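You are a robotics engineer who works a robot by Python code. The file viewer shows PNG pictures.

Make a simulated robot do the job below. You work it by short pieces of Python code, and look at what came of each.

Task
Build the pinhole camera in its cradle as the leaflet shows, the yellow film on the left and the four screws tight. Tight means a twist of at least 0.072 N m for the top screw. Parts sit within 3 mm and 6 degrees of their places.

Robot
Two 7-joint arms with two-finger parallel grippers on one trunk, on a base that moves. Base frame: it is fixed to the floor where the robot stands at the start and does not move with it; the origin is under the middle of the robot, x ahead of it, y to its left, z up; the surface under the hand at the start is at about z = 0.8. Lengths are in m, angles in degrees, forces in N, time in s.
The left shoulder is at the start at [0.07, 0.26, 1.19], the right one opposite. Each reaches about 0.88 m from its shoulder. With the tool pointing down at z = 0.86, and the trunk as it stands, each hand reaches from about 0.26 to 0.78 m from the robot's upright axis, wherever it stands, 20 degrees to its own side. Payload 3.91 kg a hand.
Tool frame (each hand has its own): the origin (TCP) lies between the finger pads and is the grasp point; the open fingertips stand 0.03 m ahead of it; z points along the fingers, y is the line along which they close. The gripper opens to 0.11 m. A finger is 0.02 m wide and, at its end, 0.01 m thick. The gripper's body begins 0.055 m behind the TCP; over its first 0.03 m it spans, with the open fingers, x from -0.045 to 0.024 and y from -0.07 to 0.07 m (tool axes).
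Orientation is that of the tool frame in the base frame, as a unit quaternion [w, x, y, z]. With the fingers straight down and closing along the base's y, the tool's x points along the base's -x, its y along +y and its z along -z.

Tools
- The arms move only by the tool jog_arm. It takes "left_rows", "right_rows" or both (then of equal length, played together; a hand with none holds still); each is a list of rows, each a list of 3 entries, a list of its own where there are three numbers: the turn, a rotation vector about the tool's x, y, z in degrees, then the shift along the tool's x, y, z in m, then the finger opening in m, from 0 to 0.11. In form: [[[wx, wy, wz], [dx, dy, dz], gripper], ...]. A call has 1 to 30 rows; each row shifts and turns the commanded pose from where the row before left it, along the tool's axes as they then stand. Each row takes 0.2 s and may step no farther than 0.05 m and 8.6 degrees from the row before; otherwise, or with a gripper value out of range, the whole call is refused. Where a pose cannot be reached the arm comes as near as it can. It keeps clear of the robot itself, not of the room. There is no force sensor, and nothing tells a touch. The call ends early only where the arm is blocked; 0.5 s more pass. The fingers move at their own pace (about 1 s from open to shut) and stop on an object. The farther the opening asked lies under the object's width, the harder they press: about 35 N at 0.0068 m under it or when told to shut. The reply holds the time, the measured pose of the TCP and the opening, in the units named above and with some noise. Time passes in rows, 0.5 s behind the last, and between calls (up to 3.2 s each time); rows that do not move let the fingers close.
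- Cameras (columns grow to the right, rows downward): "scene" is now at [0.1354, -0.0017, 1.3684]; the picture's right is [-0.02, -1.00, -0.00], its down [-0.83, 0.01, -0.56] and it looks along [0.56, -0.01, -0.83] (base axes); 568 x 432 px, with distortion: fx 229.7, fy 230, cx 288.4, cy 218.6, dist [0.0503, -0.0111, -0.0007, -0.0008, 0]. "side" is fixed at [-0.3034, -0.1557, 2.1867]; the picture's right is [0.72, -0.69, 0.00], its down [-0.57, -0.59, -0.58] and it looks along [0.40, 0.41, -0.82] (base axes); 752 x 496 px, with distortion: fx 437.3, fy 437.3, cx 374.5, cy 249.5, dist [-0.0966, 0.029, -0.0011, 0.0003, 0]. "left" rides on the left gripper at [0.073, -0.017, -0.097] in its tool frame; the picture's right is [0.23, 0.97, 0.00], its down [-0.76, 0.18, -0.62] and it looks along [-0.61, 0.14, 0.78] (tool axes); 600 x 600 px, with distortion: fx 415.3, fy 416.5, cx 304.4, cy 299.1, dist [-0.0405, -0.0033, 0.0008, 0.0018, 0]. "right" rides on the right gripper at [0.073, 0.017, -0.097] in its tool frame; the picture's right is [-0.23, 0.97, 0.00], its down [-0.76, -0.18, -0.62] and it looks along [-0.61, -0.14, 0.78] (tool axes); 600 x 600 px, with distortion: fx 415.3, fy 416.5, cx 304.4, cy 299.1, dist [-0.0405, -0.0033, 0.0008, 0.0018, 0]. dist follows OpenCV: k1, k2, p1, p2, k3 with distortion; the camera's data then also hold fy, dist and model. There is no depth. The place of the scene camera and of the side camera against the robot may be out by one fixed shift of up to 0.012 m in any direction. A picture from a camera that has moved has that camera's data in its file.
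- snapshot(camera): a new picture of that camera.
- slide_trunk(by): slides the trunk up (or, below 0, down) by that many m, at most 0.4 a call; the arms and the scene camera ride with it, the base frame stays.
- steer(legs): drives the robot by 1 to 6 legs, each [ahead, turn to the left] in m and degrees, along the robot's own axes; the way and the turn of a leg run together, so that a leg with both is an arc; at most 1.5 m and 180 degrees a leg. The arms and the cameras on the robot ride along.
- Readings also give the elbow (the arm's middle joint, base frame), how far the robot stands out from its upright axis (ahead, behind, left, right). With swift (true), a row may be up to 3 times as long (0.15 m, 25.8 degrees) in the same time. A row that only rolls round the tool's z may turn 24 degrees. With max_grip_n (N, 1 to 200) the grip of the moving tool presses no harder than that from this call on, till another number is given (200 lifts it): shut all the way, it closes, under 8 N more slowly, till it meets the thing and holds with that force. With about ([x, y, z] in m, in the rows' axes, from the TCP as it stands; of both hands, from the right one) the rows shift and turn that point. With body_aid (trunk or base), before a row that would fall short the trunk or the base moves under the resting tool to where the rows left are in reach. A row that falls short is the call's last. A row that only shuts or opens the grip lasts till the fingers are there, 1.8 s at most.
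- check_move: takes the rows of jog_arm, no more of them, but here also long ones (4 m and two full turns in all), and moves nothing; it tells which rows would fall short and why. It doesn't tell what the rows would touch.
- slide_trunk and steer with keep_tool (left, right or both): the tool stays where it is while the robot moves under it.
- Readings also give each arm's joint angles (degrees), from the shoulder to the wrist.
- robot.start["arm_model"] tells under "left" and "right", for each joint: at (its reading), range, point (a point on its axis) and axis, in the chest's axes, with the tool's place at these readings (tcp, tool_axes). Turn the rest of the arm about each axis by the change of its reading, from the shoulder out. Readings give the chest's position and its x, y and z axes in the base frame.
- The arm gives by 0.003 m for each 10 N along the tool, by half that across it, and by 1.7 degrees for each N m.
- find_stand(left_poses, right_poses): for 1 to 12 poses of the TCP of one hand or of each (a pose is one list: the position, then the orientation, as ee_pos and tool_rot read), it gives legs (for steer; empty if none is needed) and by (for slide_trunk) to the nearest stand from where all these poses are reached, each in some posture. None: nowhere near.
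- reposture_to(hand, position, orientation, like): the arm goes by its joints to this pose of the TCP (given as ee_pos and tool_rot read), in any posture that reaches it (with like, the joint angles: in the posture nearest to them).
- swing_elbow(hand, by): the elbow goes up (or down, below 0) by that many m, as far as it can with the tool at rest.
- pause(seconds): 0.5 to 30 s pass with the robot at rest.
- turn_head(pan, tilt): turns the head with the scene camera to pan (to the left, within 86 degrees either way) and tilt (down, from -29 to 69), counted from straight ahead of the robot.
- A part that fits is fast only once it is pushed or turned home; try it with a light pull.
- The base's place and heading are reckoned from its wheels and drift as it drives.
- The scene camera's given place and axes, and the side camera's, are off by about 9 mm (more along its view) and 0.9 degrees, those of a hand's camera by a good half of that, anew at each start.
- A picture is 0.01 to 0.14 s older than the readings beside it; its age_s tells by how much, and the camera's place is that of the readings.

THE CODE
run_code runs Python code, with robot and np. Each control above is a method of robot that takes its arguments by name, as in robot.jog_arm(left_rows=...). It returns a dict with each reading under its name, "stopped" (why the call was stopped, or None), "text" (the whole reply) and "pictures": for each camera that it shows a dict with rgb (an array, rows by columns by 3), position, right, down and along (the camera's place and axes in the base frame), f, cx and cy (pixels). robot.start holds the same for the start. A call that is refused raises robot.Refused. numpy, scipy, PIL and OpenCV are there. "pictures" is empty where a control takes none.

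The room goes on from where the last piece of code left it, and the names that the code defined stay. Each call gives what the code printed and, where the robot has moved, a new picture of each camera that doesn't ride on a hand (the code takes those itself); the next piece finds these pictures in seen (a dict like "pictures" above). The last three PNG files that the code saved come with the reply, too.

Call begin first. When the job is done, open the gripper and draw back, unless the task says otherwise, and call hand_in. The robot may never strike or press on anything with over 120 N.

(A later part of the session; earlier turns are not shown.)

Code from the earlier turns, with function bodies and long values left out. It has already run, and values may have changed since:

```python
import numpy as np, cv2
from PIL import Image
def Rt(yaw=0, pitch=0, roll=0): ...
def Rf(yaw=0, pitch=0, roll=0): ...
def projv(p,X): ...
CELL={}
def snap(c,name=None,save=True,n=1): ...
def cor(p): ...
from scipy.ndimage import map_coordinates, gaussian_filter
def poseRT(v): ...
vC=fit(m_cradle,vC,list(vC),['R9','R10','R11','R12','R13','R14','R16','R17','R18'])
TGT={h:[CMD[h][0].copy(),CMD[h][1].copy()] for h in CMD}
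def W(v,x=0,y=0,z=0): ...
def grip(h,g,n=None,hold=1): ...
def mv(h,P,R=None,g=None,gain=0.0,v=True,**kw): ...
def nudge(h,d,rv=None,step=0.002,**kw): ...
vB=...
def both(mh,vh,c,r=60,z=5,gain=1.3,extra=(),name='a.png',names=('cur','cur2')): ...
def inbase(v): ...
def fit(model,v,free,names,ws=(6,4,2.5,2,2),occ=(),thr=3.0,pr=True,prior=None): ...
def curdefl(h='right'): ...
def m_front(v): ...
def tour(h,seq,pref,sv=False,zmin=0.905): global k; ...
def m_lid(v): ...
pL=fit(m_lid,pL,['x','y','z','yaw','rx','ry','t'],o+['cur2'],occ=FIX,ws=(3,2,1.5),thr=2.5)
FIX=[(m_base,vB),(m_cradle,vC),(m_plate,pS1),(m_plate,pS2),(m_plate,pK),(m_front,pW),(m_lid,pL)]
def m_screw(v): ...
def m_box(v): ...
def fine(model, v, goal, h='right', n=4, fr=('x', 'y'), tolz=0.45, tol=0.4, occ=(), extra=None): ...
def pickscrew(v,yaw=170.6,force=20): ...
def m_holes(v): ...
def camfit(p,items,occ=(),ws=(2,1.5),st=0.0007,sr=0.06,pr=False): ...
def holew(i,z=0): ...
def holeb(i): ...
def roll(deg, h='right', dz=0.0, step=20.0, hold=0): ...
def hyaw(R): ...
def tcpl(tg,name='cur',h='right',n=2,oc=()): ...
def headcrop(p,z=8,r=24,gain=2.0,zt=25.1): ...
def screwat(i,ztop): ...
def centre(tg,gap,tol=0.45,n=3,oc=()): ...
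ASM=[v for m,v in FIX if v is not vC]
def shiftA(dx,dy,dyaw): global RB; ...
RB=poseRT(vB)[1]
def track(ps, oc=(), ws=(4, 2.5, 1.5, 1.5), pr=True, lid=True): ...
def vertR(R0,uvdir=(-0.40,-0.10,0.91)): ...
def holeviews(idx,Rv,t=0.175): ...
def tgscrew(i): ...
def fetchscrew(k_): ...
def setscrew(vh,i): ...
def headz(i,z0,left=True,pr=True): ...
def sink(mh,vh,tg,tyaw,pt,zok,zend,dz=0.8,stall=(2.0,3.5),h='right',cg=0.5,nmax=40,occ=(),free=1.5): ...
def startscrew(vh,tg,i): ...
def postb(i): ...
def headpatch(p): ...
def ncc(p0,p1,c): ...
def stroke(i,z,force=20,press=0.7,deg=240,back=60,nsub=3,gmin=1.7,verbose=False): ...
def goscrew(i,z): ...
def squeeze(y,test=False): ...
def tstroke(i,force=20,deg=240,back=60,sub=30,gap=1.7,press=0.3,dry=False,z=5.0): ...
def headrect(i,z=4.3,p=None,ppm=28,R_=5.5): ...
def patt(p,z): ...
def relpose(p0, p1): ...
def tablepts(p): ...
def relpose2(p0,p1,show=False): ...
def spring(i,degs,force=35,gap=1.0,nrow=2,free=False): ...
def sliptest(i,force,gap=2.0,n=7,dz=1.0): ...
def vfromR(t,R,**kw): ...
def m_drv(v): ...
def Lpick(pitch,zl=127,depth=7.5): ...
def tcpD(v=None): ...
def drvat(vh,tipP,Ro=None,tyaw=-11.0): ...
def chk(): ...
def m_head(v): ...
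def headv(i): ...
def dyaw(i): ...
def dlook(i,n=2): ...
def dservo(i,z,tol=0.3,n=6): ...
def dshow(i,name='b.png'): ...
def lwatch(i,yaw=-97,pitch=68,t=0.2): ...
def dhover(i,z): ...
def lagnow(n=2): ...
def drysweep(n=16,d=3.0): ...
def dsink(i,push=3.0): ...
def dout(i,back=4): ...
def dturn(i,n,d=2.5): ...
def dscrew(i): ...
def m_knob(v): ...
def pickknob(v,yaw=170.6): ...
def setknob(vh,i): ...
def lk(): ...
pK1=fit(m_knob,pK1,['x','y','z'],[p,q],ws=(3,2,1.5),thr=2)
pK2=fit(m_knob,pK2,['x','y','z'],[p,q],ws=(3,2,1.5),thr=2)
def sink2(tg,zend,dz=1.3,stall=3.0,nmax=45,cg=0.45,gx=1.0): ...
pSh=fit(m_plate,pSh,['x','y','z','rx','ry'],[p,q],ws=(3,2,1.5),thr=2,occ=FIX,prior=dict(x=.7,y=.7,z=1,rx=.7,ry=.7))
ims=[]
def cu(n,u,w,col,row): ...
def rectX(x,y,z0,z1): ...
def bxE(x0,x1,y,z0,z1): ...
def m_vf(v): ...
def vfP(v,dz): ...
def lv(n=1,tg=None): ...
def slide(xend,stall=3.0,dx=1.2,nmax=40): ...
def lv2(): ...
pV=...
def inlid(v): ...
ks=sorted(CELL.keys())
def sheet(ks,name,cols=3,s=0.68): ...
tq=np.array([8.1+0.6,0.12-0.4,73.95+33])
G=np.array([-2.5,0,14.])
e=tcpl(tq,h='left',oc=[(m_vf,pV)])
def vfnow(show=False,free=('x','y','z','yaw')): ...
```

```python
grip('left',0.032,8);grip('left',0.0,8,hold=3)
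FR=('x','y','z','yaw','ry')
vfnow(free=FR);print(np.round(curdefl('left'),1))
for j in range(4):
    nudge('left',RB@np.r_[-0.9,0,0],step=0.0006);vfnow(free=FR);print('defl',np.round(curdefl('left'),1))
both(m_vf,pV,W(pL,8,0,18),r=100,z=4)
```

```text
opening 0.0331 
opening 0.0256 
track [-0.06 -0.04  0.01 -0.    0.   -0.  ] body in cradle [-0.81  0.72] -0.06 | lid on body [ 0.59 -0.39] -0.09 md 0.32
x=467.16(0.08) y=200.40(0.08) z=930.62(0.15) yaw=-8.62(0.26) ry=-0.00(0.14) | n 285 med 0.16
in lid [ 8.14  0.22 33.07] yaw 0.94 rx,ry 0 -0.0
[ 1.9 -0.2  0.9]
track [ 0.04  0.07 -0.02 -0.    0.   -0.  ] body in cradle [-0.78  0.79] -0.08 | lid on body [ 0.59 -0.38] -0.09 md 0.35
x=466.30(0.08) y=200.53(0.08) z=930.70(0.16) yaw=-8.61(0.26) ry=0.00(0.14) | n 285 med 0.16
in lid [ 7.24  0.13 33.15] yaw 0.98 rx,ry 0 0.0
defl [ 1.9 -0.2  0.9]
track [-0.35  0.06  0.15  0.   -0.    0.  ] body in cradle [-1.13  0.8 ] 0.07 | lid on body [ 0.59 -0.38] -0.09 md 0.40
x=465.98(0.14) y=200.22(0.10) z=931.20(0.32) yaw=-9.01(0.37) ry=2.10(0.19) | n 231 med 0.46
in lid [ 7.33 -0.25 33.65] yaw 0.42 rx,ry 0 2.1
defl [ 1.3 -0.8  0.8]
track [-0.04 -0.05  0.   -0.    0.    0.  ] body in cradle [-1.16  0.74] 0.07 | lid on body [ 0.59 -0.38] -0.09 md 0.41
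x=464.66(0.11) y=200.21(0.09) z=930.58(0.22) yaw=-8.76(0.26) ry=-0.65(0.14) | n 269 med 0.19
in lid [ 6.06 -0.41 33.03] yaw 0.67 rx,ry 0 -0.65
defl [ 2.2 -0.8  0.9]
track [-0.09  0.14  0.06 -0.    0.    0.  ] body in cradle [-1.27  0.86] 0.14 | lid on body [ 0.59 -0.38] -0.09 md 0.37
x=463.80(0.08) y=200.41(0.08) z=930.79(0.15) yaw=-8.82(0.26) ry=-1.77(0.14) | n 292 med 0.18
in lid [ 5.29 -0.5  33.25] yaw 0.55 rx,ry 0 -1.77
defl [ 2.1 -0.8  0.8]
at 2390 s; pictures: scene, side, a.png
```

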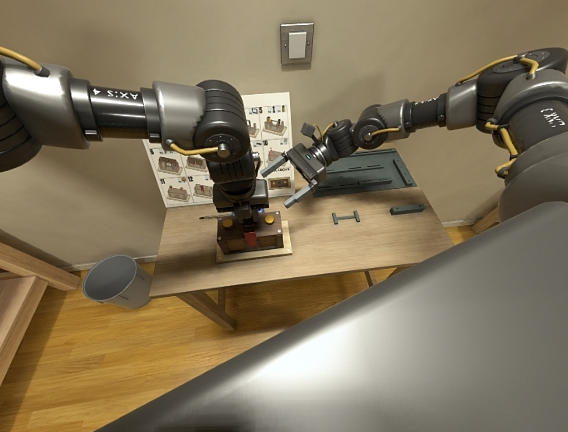

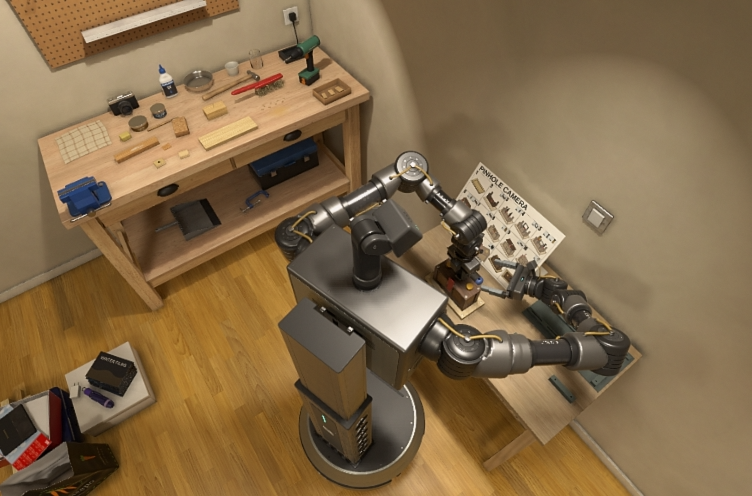

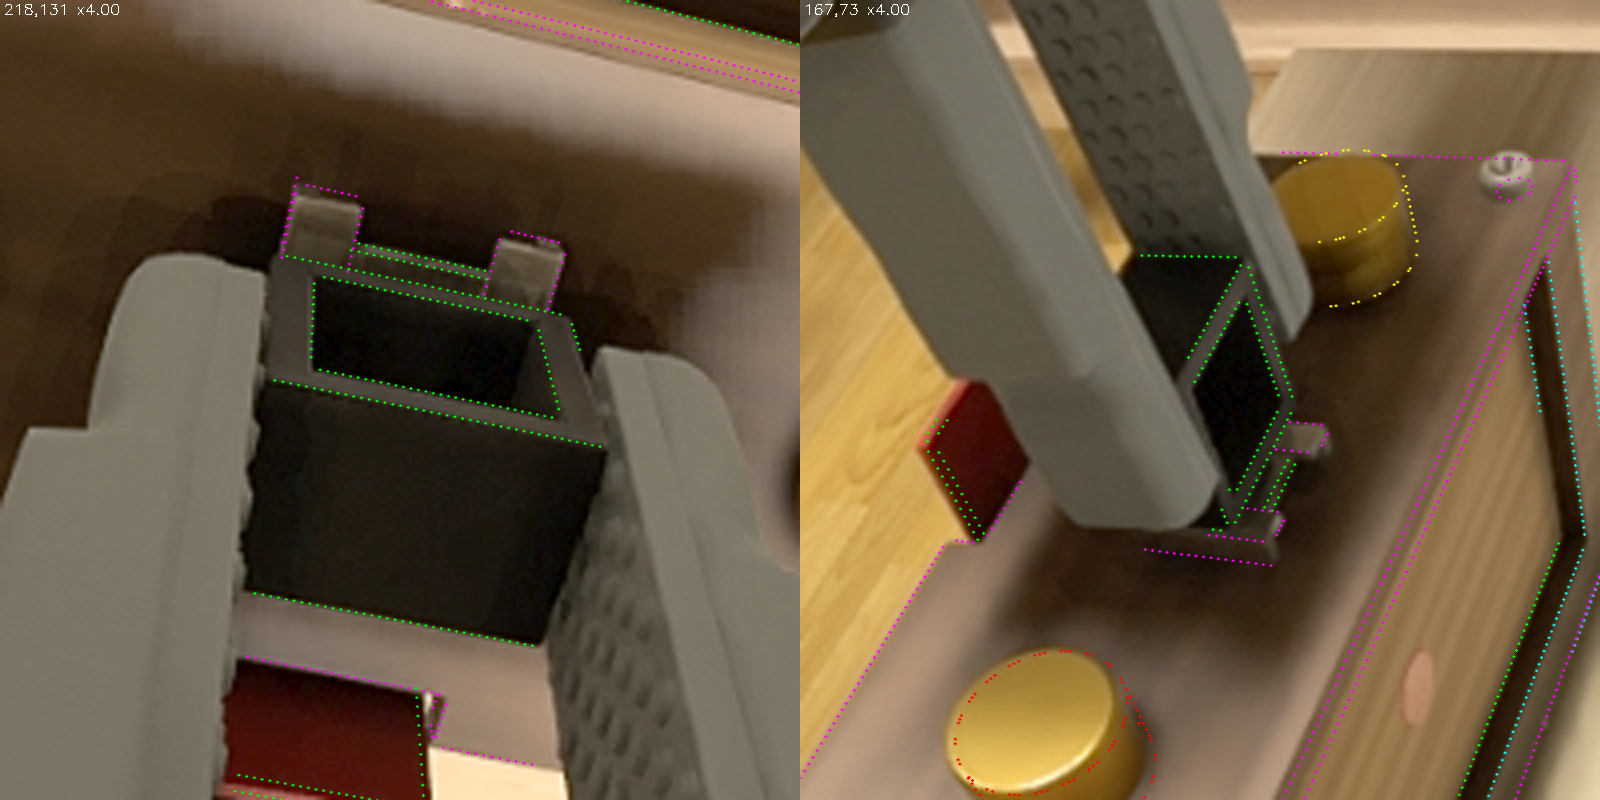

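```python
def lidtilt():
    cr=[it for it in FIX if it[1] is vC]
    v=fit(m_lid,dict(pL),['x','y','z','ry'],['cur','cur2'],ws=(3,2,2),occ=[it for it in FIX if it[1] is not pL]+[(m_vf,pV)])
    print('lid',inbase(v));return v
both(m_vf,pV,W(pL,8,0,0),r=200,z=2,name='b.png')
v=lidtilt()
for j in range(3):
    nudge('left',RB@np.r_[0.8,0,0],step=0.0006);vfnow(free=FR);print('defl',np.round(curdefl('left'),1));lidtilt()
both(m_vf,pV,W(pL,8,0,18),r=100,z=4)
```

```text
x=458.67(0.03) y=201.73(0.03) z=897.68(0.06) ry=-0.21(0.11) | n 978 med 0.52
lid (array([ 0.55, -0.41, 74.1 ]), array([-0.09, -0.21,  0.02]))
track [ 0.16 -0.25 -0.17 -0.01  0.01 -0.  ] body in cradle [-1.07  0.65] -0.04 | lid on body [ 0.57 -0.38] -0.09 md 0.35
x=464.59(0.08) y=200.11(0.08) z=930.81(0.16) yaw=-8.82(0.26) ry=-1.99(0.14) | n 288 med 0.19
in lid [ 5.93 -0.43 33.27] yaw 0.72 rx,ry 0 -1.99
defl [ 2.2 -1.   1. ]
x=458.74(0.03) y=201.60(0.03) z=897.47(0.05) ry=-0.62(0.09) | n 1001 med 0.26
lid (array([ 0.45, -0.31, 73.89]), array([-0.09, -0.62,  0.02]))
track [ 0.22 -0.07 -0.01 -0.    0.   -0.  ] body in cradle [-0.84  0.62] -0.05 | lid on body [ 0.57 -0.38] -0.09 md 0.32
x=464.98(0.10) y=199.88(0.08) z=931.13(0.20) yaw=-8.77(0.26) ry=-1.90(0.14) | n 271 med 0.16
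in lid [ 6.13 -0.57 33.59] yaw 0.79 rx,ry 0 -1.9
defl [ 1.8 -1.1  1.2]
x=459.06(0.03) y=201.51(0.03) z=897.43(0.05) ry=-0.43(0.09) | n 1010 med 0.23
lid (array([ 0.54, -0.33, 73.85]), array([-0.09, -0.43,  0.02]))
track [-0.23  0.06  0.01 -0.01  0.01 -0.  ] body in cradle [-1.07  0.64] -0.04 | lid on body [ 0.56 -0.37] -0.09 md 0.33
x=464.74(0.08) y=199.95(0.08) z=931.24(0.15) yaw=-8.77(0.25) ry=-1.80(0.14) | n 287 med 0.16
in lid [ 6.13 -0.57 33.7 ] yaw 0.77 rx,ry 0 -1.8
defl [ 0.8 -1.1  1.3]
x=458.76(0.03) y=201.60(0.03) z=897.45(0.05) ry=-0.58(0.09) | n 1003 med 0.24
lid (array([ 0.47, -0.31, 73.87]), array([-0.09, -0.58,  0.02]))
at 2393 s; pictures: scene, side, b.png, a.png
```

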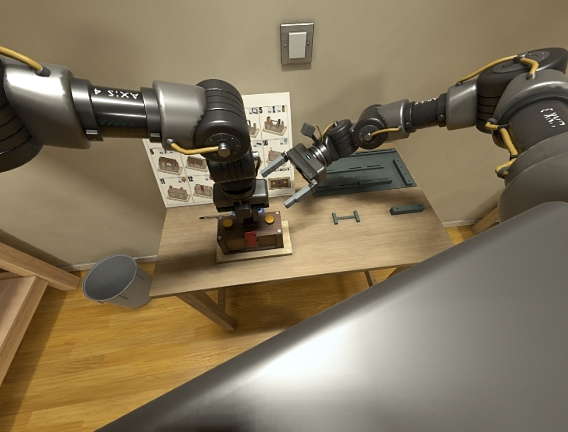

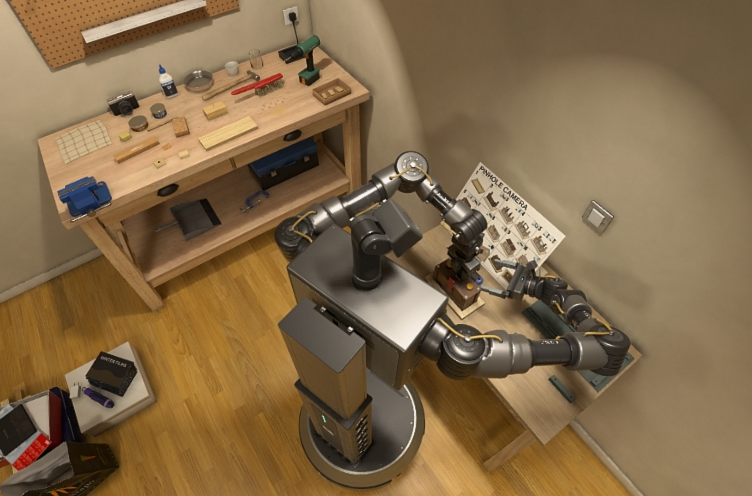

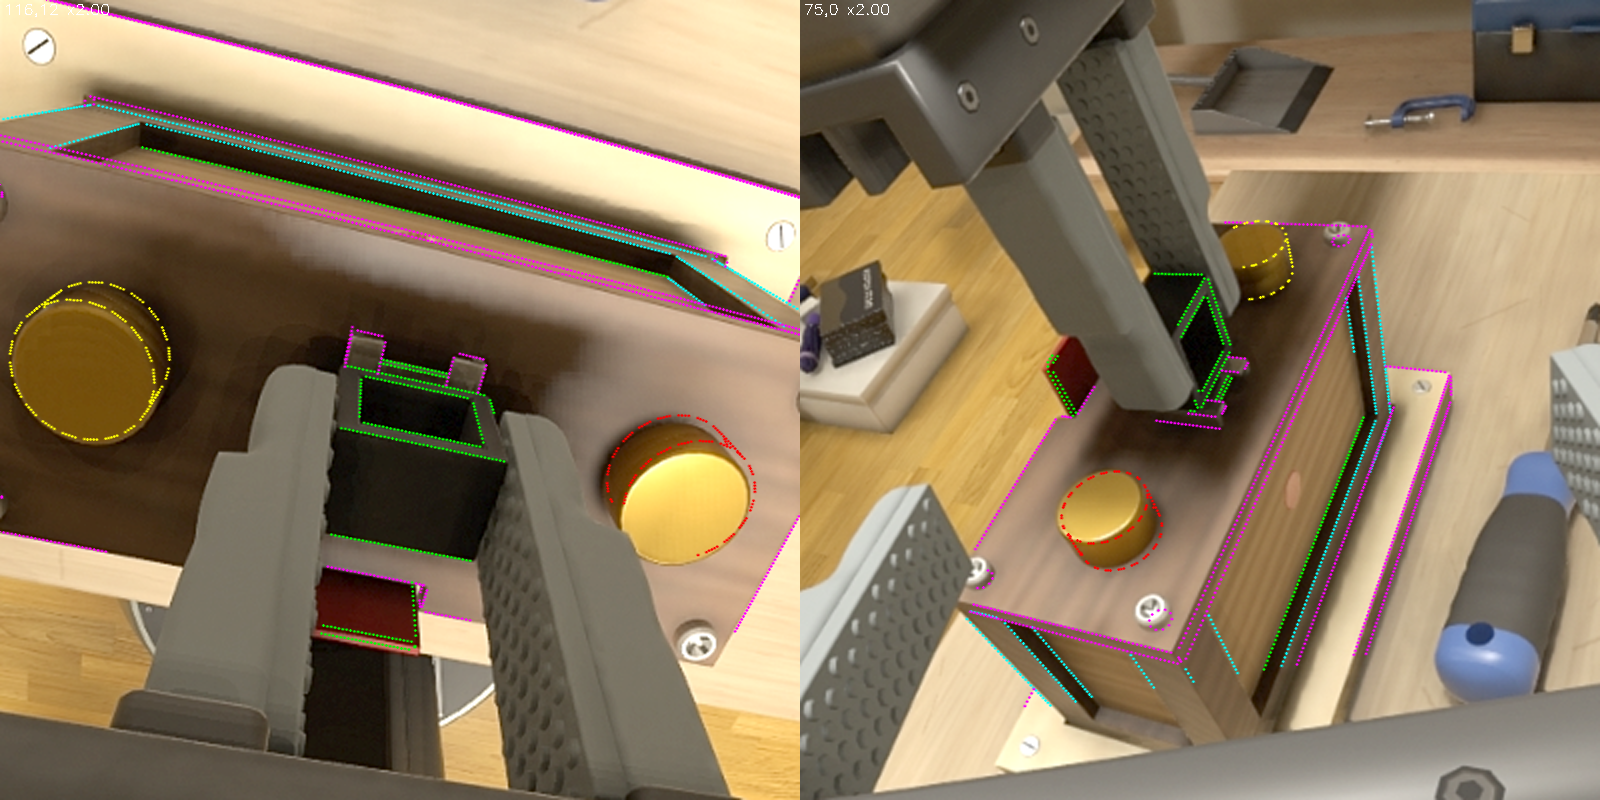

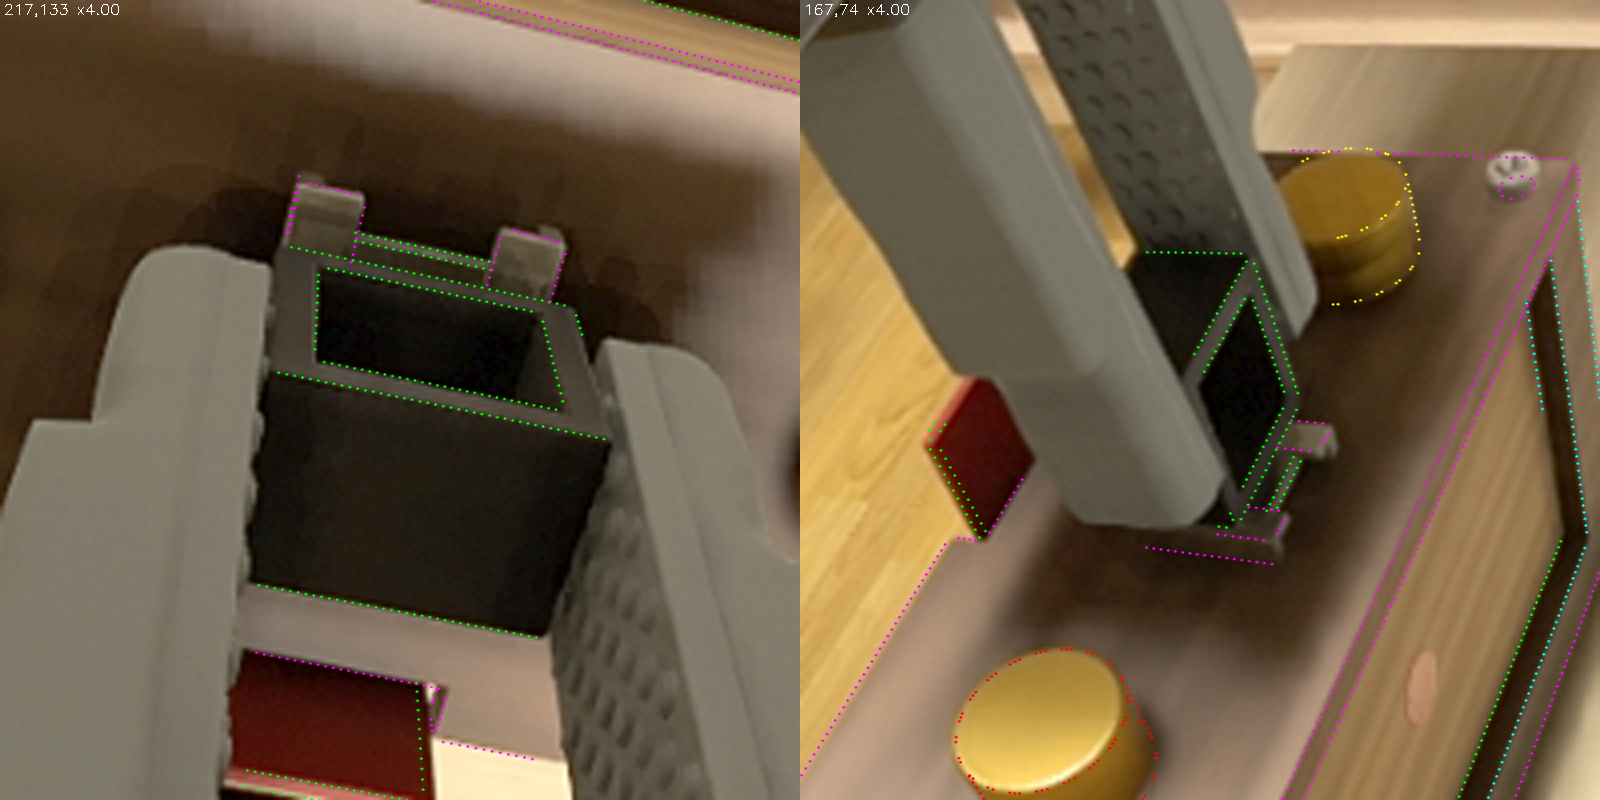

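```python
grip('left',0.029,8,hold=1);grip('left',0.036,hold=1);grip('left',0.045,hold=1)
vfnow(free=FR)
nudge('left',[0,0,30],step=0.005);vfnow(True,free=FR)
```

```text
opening 0.0286 
opening 0.0357 
opening 0.0445 
track [ 0.23 -0.   -0.02  0.    0.    0.  ] body in cradle [-0.84  0.68] -0.06 | lid on body [ 0.56 -0.37] -0.09 md 0.33
x=466.76(0.10) y=200.19(0.05) z=933.71(0.19) yaw=-9.25(0.27) ry=-0.37(0.20) | n 358 med 0.37
in lid [ 7.86 -0.03 36.16] yaw 0.31 rx,ry 0 -0.37
track [-0.03  0.1   0.    0.    0.    0.  ] body in cradle [-0.89  0.77] -0.05 | lid on body [ 0.56 -0.37] -0.09 md 0.27
x=466.83(0.06) y=200.06(0.05) z=930.54(0.14) yaw=-9.28(0.24) ry=0.00(0.16) | n 390 med 0.22
in lid [ 7.99 -0.23 32.99] yaw 0.27 rx,ry 0 0.0
at 2397 s; pictures: scene, side, a.png
```

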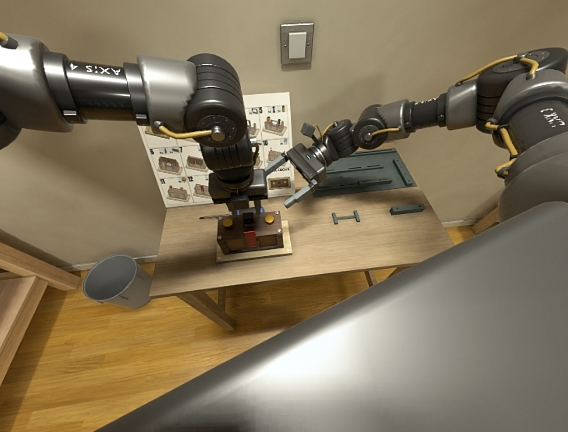

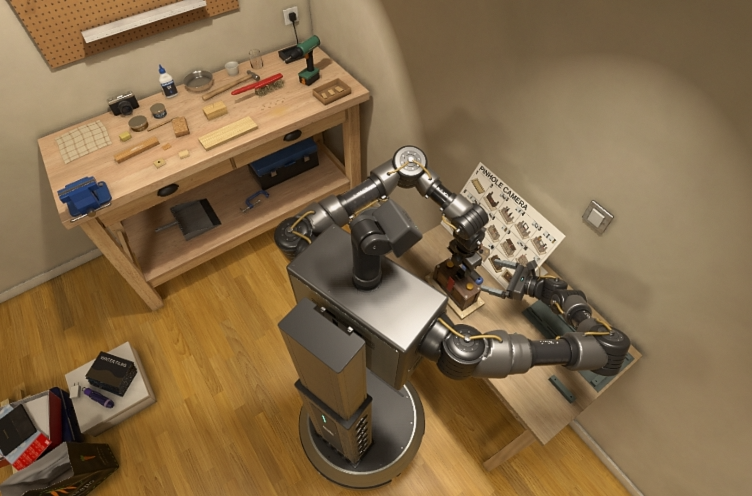

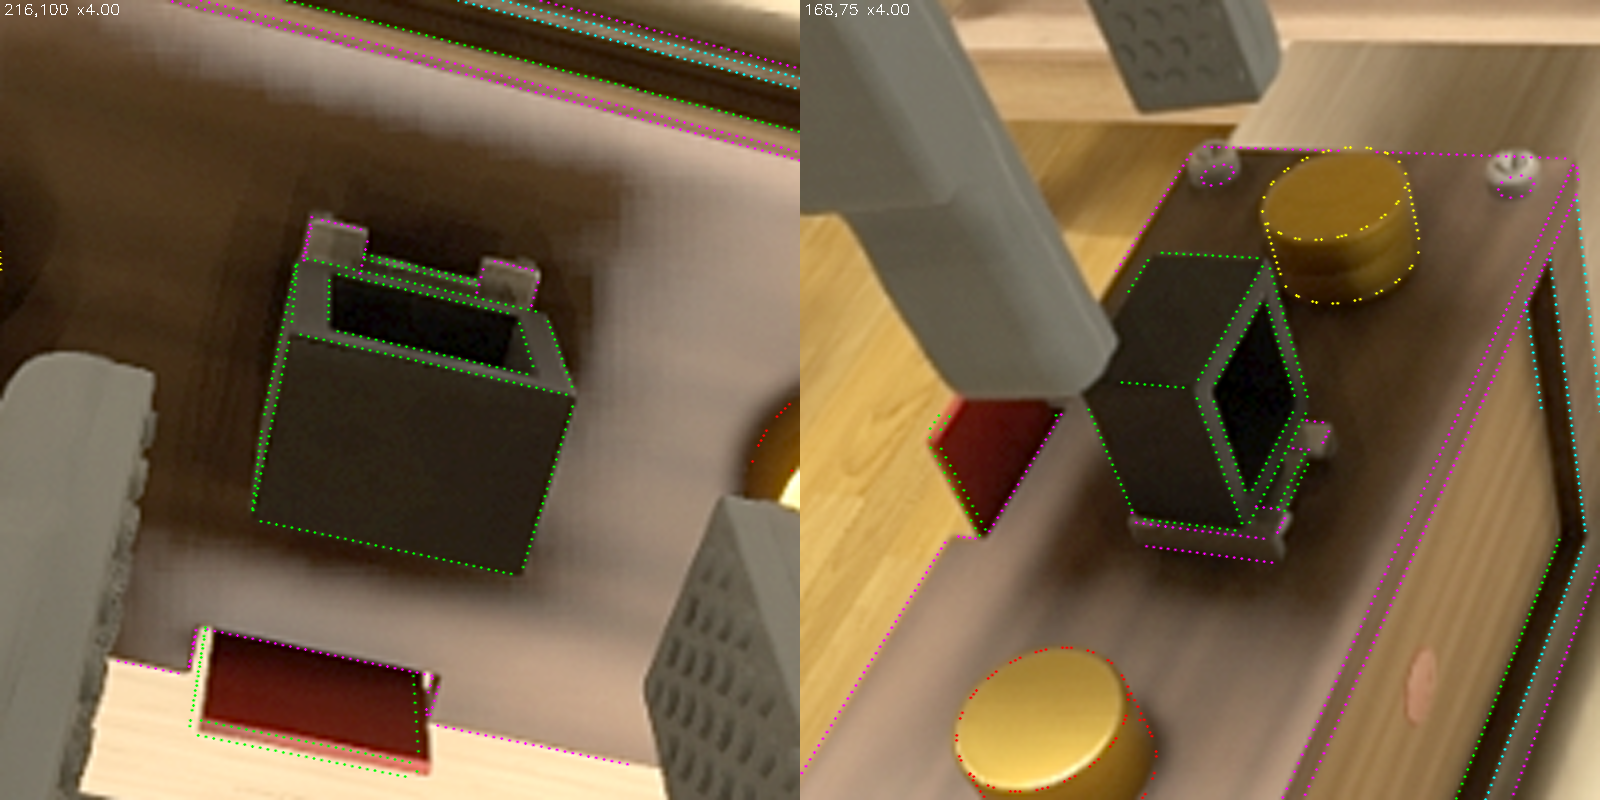

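```python
im=CELL[15];print(im.shape)
c=im[330:600,270:480]
Image.fromarray(cv2.resize(c,None,fx=5,fy=5,interpolation=cv2.INTER_CUBIC)).save('a.png')
g=im.astype(float).mean(2)
for nm,(a,b) in dict(mid=(365,385),rail=(345,355),rail2=(392,402),knobL=(200,214),knobR=(533,547)).items():
    pr_=g[335:600,a:b].mean(1);d=np.gradient(gaussian_filter(pr_,1.0))
    idx=[i for i in range(1,len(d)-1) if abs(d[i])>2.0 and abs(d[i])>=abs(d[i-1]) and abs(d[i])>=abs(d[i+1])]
    print(nm,[(i+335,round(d[i],1)) for i in idx])
```

```text
(828, 766, 3)
mid [(345, np.float64(5.6)), (352, np.float64(-21.0)), (359, np.float64(9.1)), (414, np.float64(-5.3)), (470, np.float64(12.8)), (479, np.float64(-15.0)), (486, np.float64(7.0)), (492, np.float64(-2.2)), (557, np.float64(-2.3)), (574, np.float64(-5.7)), (583, np.float64(14.9)), (592, np.float64(-2.4))]
rail [(343, np.float64(2.8)), (351, np.float64(-14.7)), (359, np.float64(6.7)), (399, np.float64(-6.0)), (407, np.float64(20.5)), (416, np.float64(-23.9)), (423, np.float64(5.8)), (462, np.float64(-4.0)), (470, np.float64(20.4)), (478, np.float64(-15.8)), (488, np.float64(3.2)), (556, np.float64(-3.2)), (576, np.float64(-5.7)), (584, np.float64(17.7)), (592, np.float64(-5.5))]
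rail2 [(344, np.float64(4.2)), (351, np.float64(-17.1)), (359, np.float64(6.0)), (394, np.float64(2.9)), (400, np.float64(-9.6)), (407, np.float64(24.3)), (416, np.float64(-19.8)), (424, np.float64(3.6)), (463, np.float64(-3.7)), (471, np.float64(24.1)), (478, np.float64(-21.5)), (485, np.float64(3.9)), (557, np.float64(-3.3)), (574, np.float64(-2.5)), (584, np.float64(10.9)), (595, np.float64(-2.1))]
knobL [(351, np.float64(-13.2)), (359, np.float64(3.9)), (407, np.float64(-3.8)), (416, np.float64(9.6)), (474, np.float64(3.8)), (481, np.float64(-12.4)), (489, np.float64(3.6)), (576, np.float64(-5.0)), (584, np.float64(11.9))]
knobR [(342, np.float64(2.3)), (351, np.float64(-12.9)), (359, np.float64(6.0)), (408, np.float64(-3.1)), (416, np.float64(10.0)), (481, np.float64(-9.6)), (490, np.float64(3.9)), (575, np.float64(-4.8)), (584, np.float64(11.1))]
at 2397 s; pictures: a.png
```

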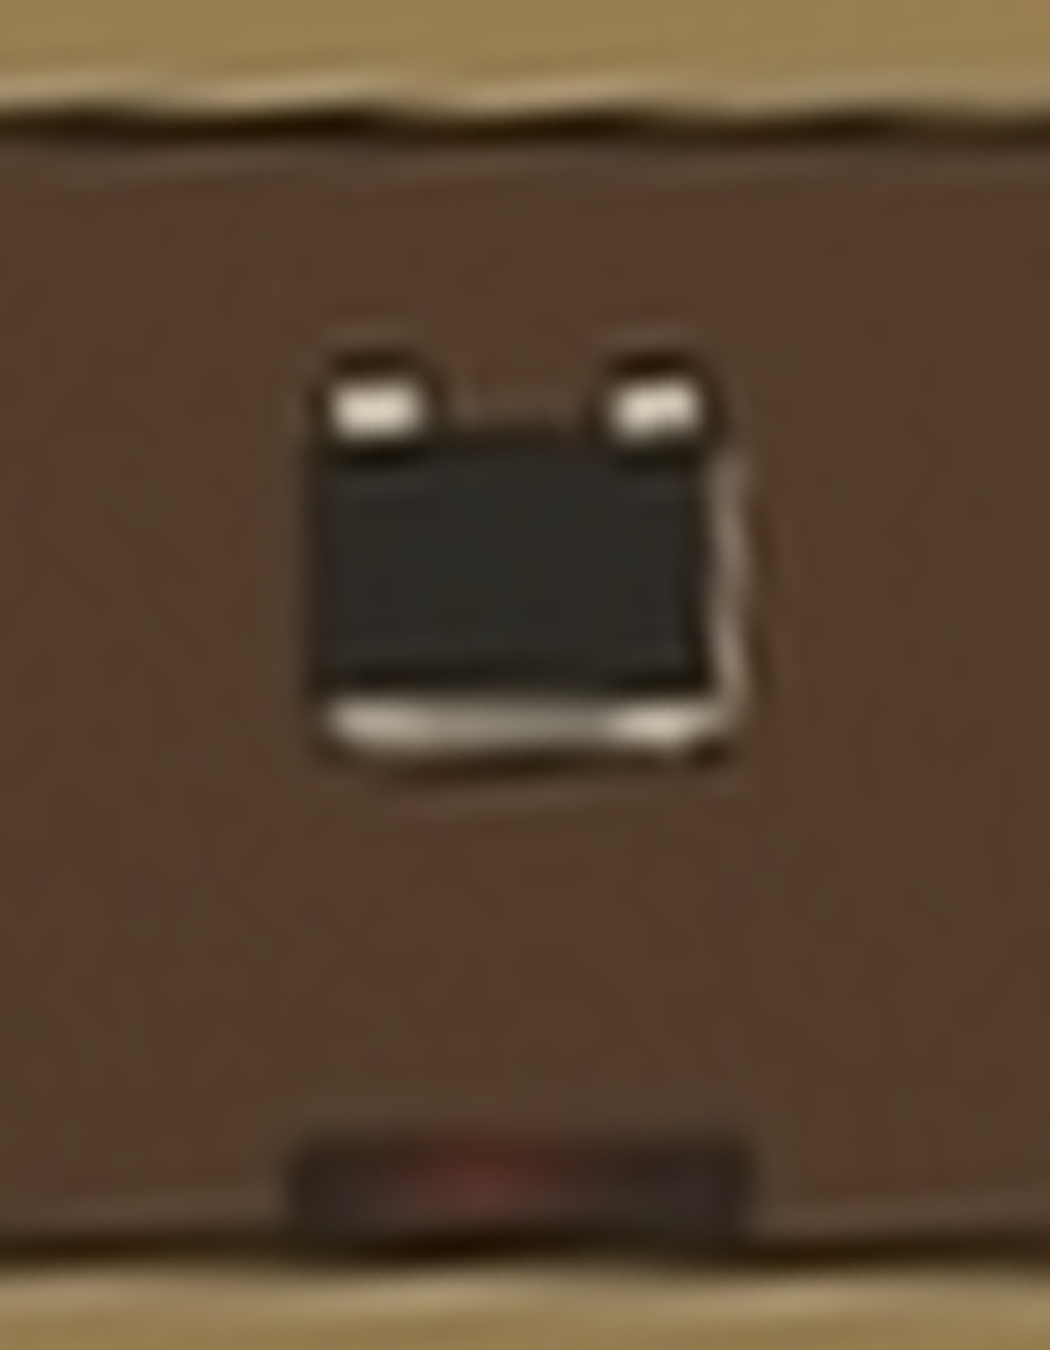

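```python
pV['ry']=0;pV['rx']=0
FIX.append((m_vf,pV))
print(len(ASM))
if not any(a is pV for a in ASM): ASM.append(pV)
print([type(a) for a in ASM])
nudge('left',[0,0,40],step=0.012)
mv('left',W(vB,-5,120,210),Rf(-45,30),0.08,v=False)
mv('left',W(vB,-25,235,160),Rf(-90,76),0.11,hold=1)
mv('right',W(vB,30,-120,180),Rf(90,40),0.095,v=False)
mv('right',W(vB,0,-70,175),Rt(260.6),0.095,gain=0.4,hold=2)
p=snap('right','cur',save=False,n=2);q=snap('left','cur2',save=False,n=2);q['pair']=p
track([p,q],lid=False)
both(m_vf,pV,W(pL,8,0,0),r=200,z=2)
```

```text
9
[<class 'dict'>, <class 'dict'>, <class 'dict'>, <class 'dict'>, <class 'dict'>, <class 'dict'>, <class 'dict'>, <class 'dict'>, <class 'dict'>, <class 'dict'>]
left tgt [472.5 438.  983.6] err [-0.5 -0.1  1.1] [ 0.05 -0.06 -0.08] open 0.1098
right tgt [447.  133.  998.6] err [-2.4 -0.5  2.9] [ 0.14 -0.12  0.1 ] open 0.0946
track [ 0.05 -0.17 -0.11  0.    0.    0.  ] body in cradle [-0.82  0.61] -0.16 | lid on body [ 0.56 -0.37] -0.09 md 0.22
at 2406 s; pictures: scene, side, a.png
```

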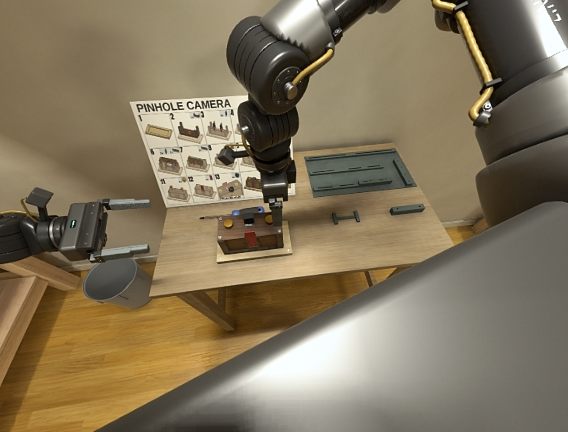

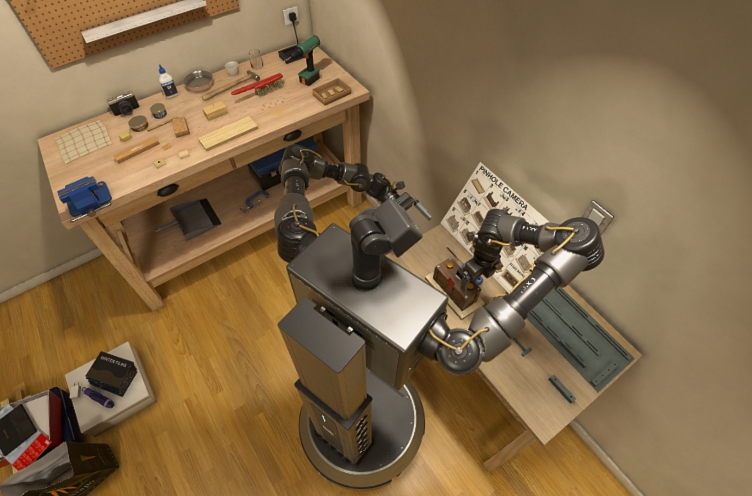

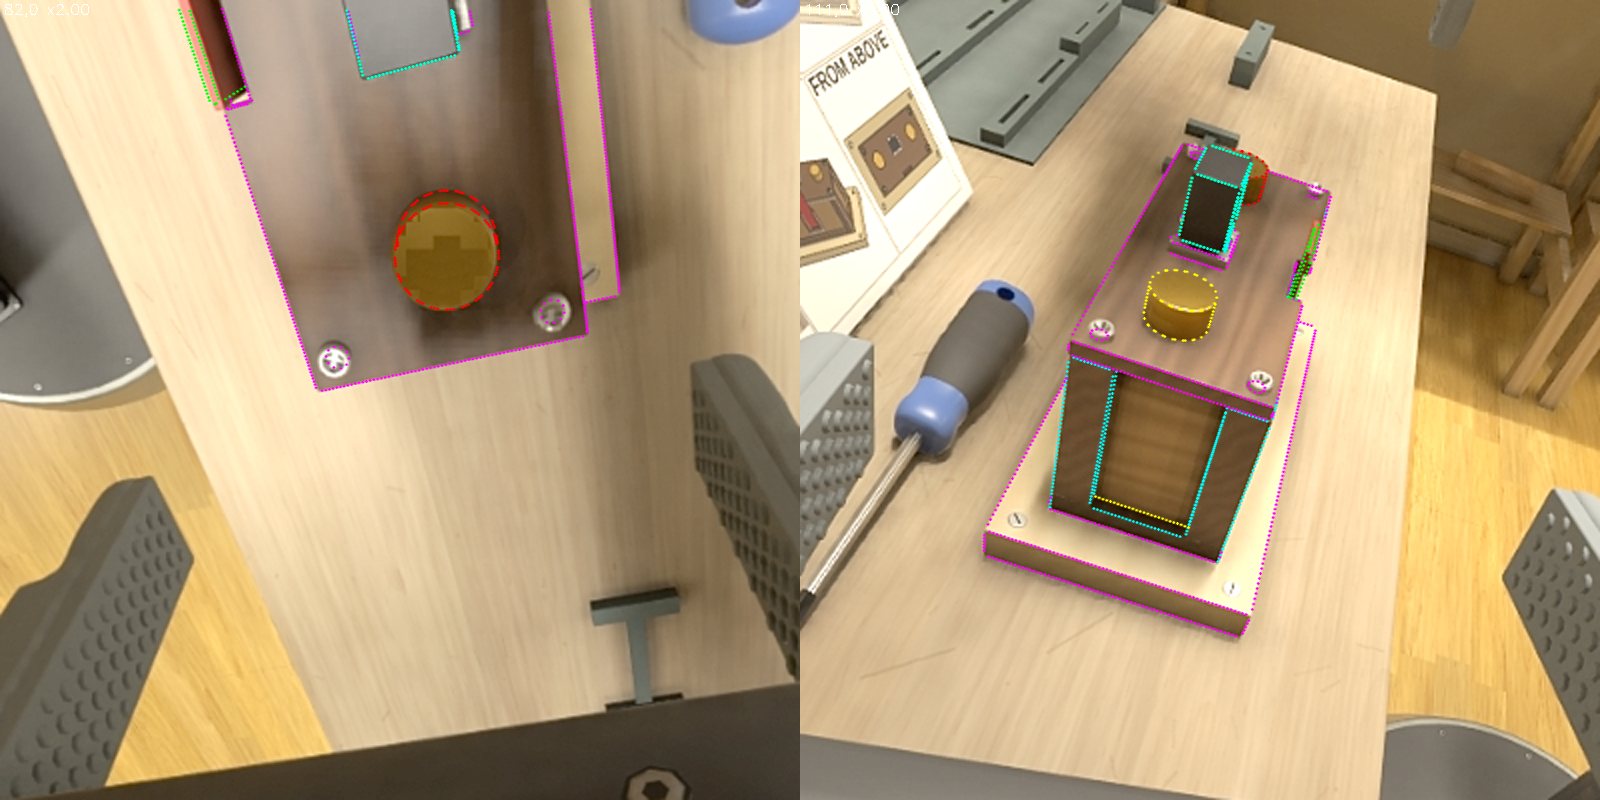

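```python
tq=np.array([0.56,-35,73.95])
mv('right',W(vB,0,-35,150),Rt(260.6),0.095,gain=0.4,v=False,hold=2)
mv('right',W(vB,0,-35,120),step=0.005,gain=0.3,v=False)
e=tcpl(tq);nudge('right',RB@np.r_[-0.7*e[:2],20-e[2]],step=0.004);e=tcpl(tq)
for _ in range(2):
    if abs(e[0]-0.3)>0.35: nudge('right',RB@[-0.6*(e[0]-0.3),0,0]);e=tcpl(tq)
def bodynow(show=False):
    p=snap('right','cur',save=False,n=2);q=snap('left','cur2',save=False,n=2);q['pair']=p
    track([p,q],lid=False)
    if show: both(m_vf,pV,W(pL,0,-30,0),r=200,z=2)
    t,R=poseRT(vC);return (R.T@(poseRT(vB)[0]-t))[:2]*1000
bodynow(True)
```

```text
tcp [-0.19 -0.34 49.09] tip gap 19.09 defl [ 0.3 -0.2  2.8] yaw 260.7 lag [-0.08  0.01  0.03] q7 -63.5 open 0.0946
tcp [-0.82 -0.64 19.14] tip gap -10.86 defl [-0.5 -0.7  2. ] yaw 260.6 lag [-0.07  0.01  0.01] q7 -64.6 open 0.0946
tcp [-1.05 -0.76 19.3 ] tip gap -10.70 defl [-1.4 -0.8  2.1] yaw 260.7 lag [-0.06 -0.    0.04] q7 -64.6 open 0.0946
tcp [ 0.14 -0.7  19.35] tip gap -10.65 defl [-1.  -0.8  2.2] yaw 260.7 lag [-0.06  0.02  0.06] q7 -64.9 open 0.0946
track [-0.09 -0.06  0.11 -0.01  0.    0.  ] body in cradle [-0.89  0.54] -0.05 | lid on body [ 0.55 -0.36] -0.09 md 0.25
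at 2412 s; pictures: scene, side, a.png
```

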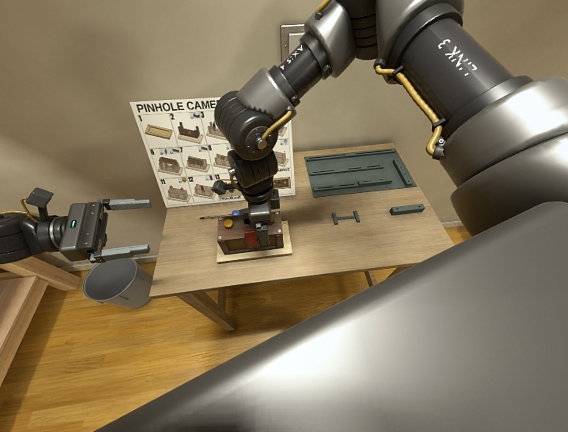

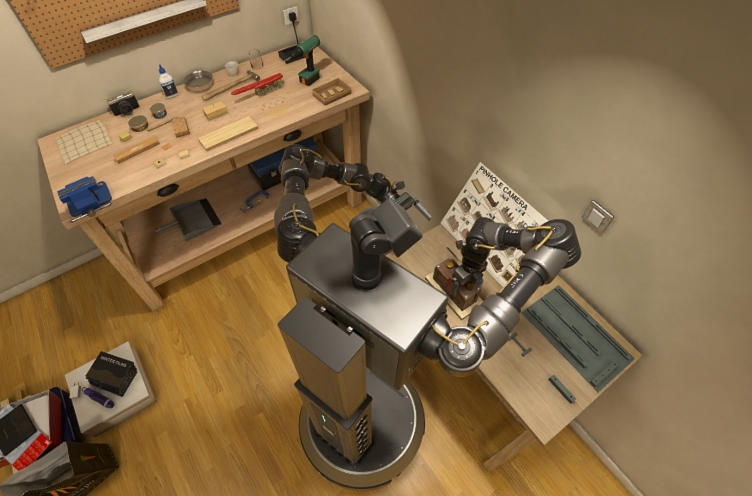

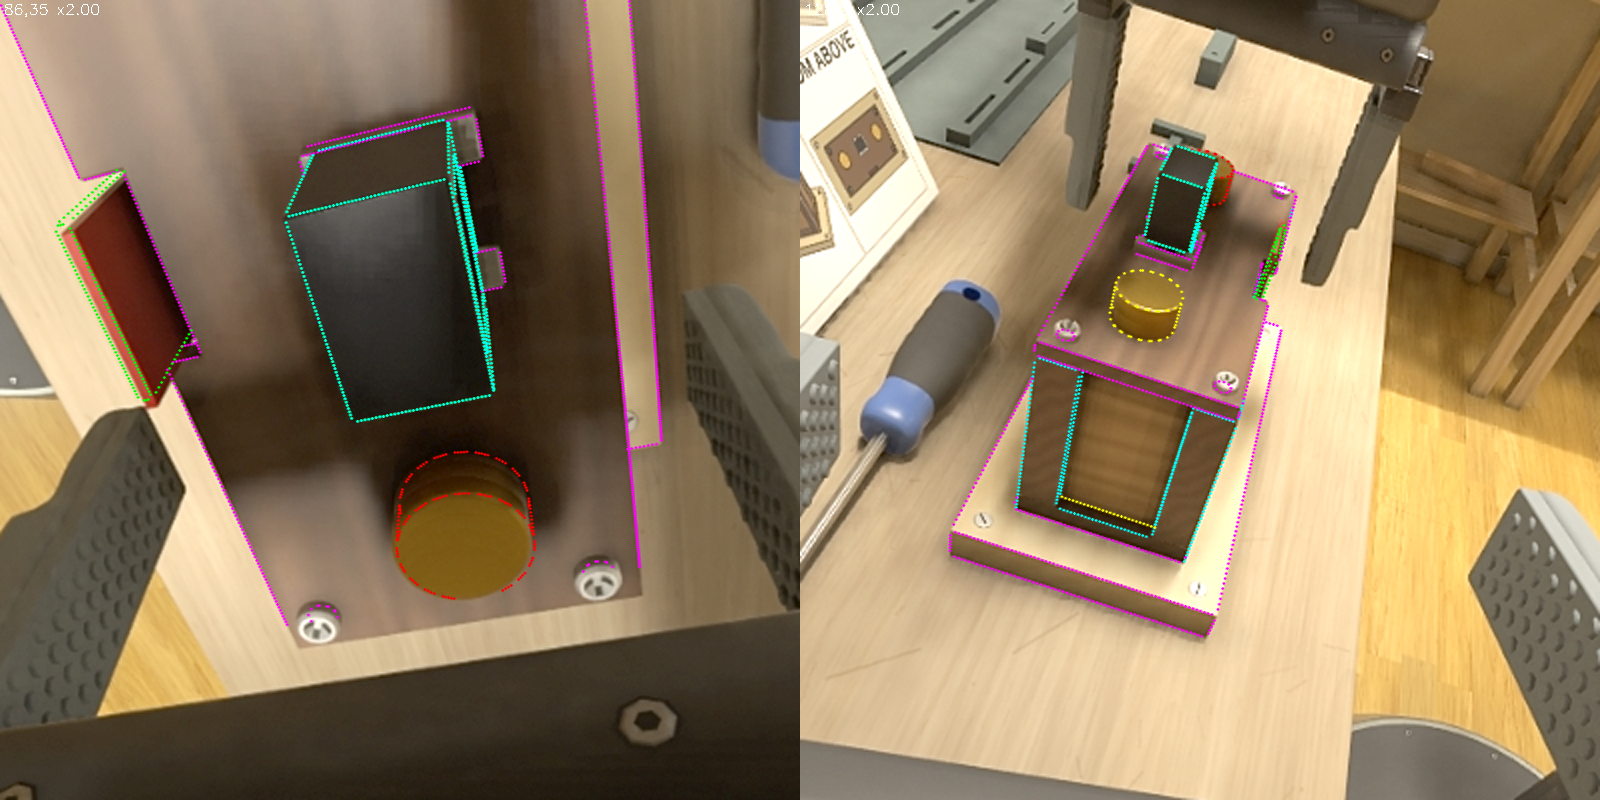

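```python
grip('right',0.080,8);grip('right',0.0,8,hold=4)
b=bodynow()
nudge('right',RB@np.r_[0.7,-0.8,0],step=0.0005);b=bodynow()
grip('right',0.077,hold=1);grip('right',0.092)
b=bodynow(True)
```

```text
opening 0.0797 
opening 0.0716 
track [ 0.31 -0.09  0.15  0.01 -0.    0.  ] body in cradle [-0.58  0.5 ] 0.11 | lid on body [ 0.56 -0.36] -0.09 md 0.26
track [ 0.01  0.01  0.03 -0.    0.    0.  ] body in cradle [-0.57  0.5 ] 0.13 | lid on body [ 0.55 -0.36] -0.09 md 0.26
opening 0.0765 
opening 0.0914 
track [-0.02 -0.1   0.01 -0.    0.    0.  ] body in cradle [-0.57  0.41] 0.14 | lid on body [ 0.55 -0.36] -0.08 md 0.26
at 2418 s; pictures: scene, side, a.png
```

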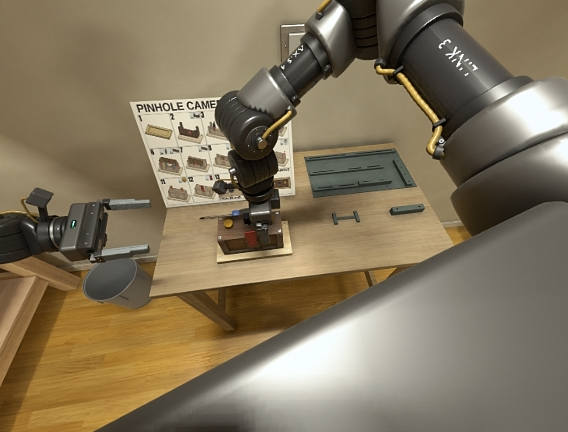

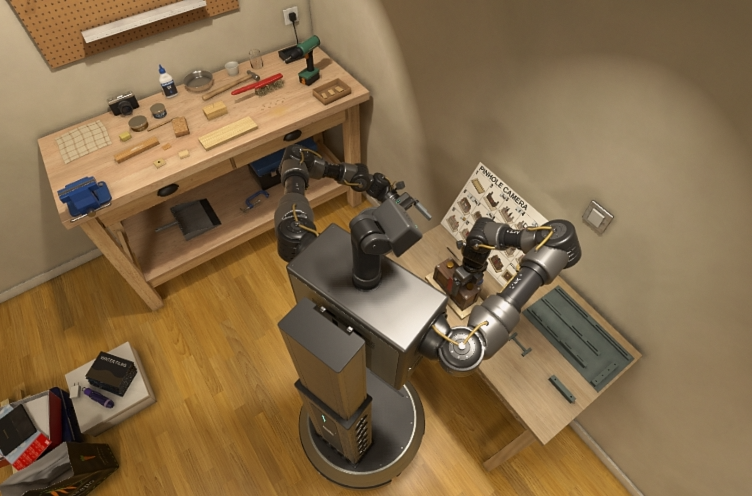

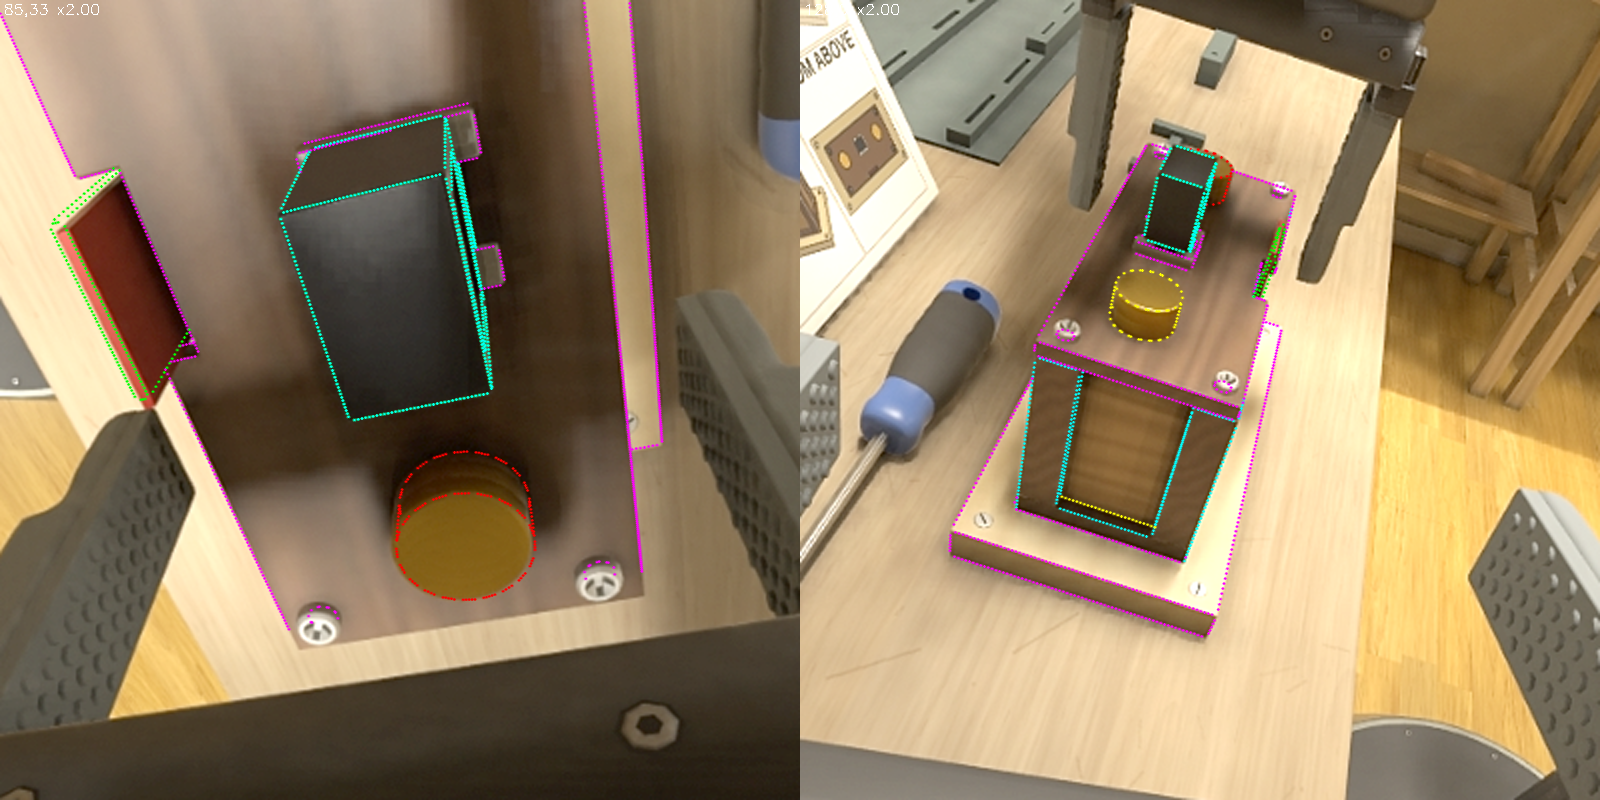

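```python
nudge('right',[0,0,32],step=0.006);nudge('right',[0,0,45],step=0.015)
grip('right',0.11)
mv('right',W(vB,0,-110,200),Rf(60,10),v=False)
mv('right',W(vB,-50,-170,175),Rf(50,60),hold=2)
p=snap('right','cur',save=False,n=3);q=snap('left','cur2',save=False,n=3);q['pair']=p
track([p,q],lid=False)
ims=[]
for n_,P_ in (('cur',p),('cur2',q)):
    u,w=projv(cor(P_),W(pL,0,0,-25))[0];r=150
    u=int(np.clip(u,r,600-r));w=int(np.clip(w,r,600-r))
    ims.append(cv2.resize(P_['rgb'][w-r:w+r,u-r:u+r].astype(np.uint8),None,fx=2.7,fy=2.7,interpolation=cv2.INTER_CUBIC))
Image.fromarray(np.hstack(ims)).save('a.png')
v=fit(m_vf,dict(pV),['x','y','z','yaw'],['cur','cur2'],ws=(3,2,2),occ=FIX[:-1]);inlid(v)
for mm,vv in FIX:
    if vv is pK1 or vv is pK2:
        v=fit(mm,dict(vv),['x','y','z'],['cur','cur2'],ws=(3,2,2),occ=[it for it in FIX if it[1] is not vv]);inlid(v)
    if vv is pSh:
        v=fit(mm,dict(vv),['x','y','z'],['cur','cur2'],ws=(3,2,2),occ=[it for it in FIX if it[1] is not vv]);inlid(v)
```

```text
opening 0.1097 
right hand would fall short: row 3, 4, 5, 6, 7 (row 3: joint 4 at its end (1 is at the shoulder); short by 0.01 m and 6.0 degrees; the last pose is in reach with the trunk moved by 0.1 m; with body_aid the robot looks for a place from which the rows are in reach)
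Traceback (most recent call last):
  File "code210", line 4, in <module>
    mv('right',W(vB,-50,-170,175),Rf(50,60),hold=2)
    ~~^^^^^^^^^^^^^^^^^^^^^^^^^^^^^^^^^^^^^^^^^^^^^
  File "code32", line 5, in mv
    go(h,P-OFF[h][0],OFF[h][1].T@R,g,**kw);TGT[h]=[P,R]
    ~~^^^^^^^^^^^^^^^^^^^^^^^^^^^^^^^^^^^^
  File "code20", line 8, in go
    if 'would fall short' in t: print(t); raise RuntimeError('would fall short')
                                          ^^^^^^^^^^^^^^^^^^^^^^^^^^^^^^^^^^^^^^
RuntimeError: would fall short
at 2422 s; pictures: scene, side
```

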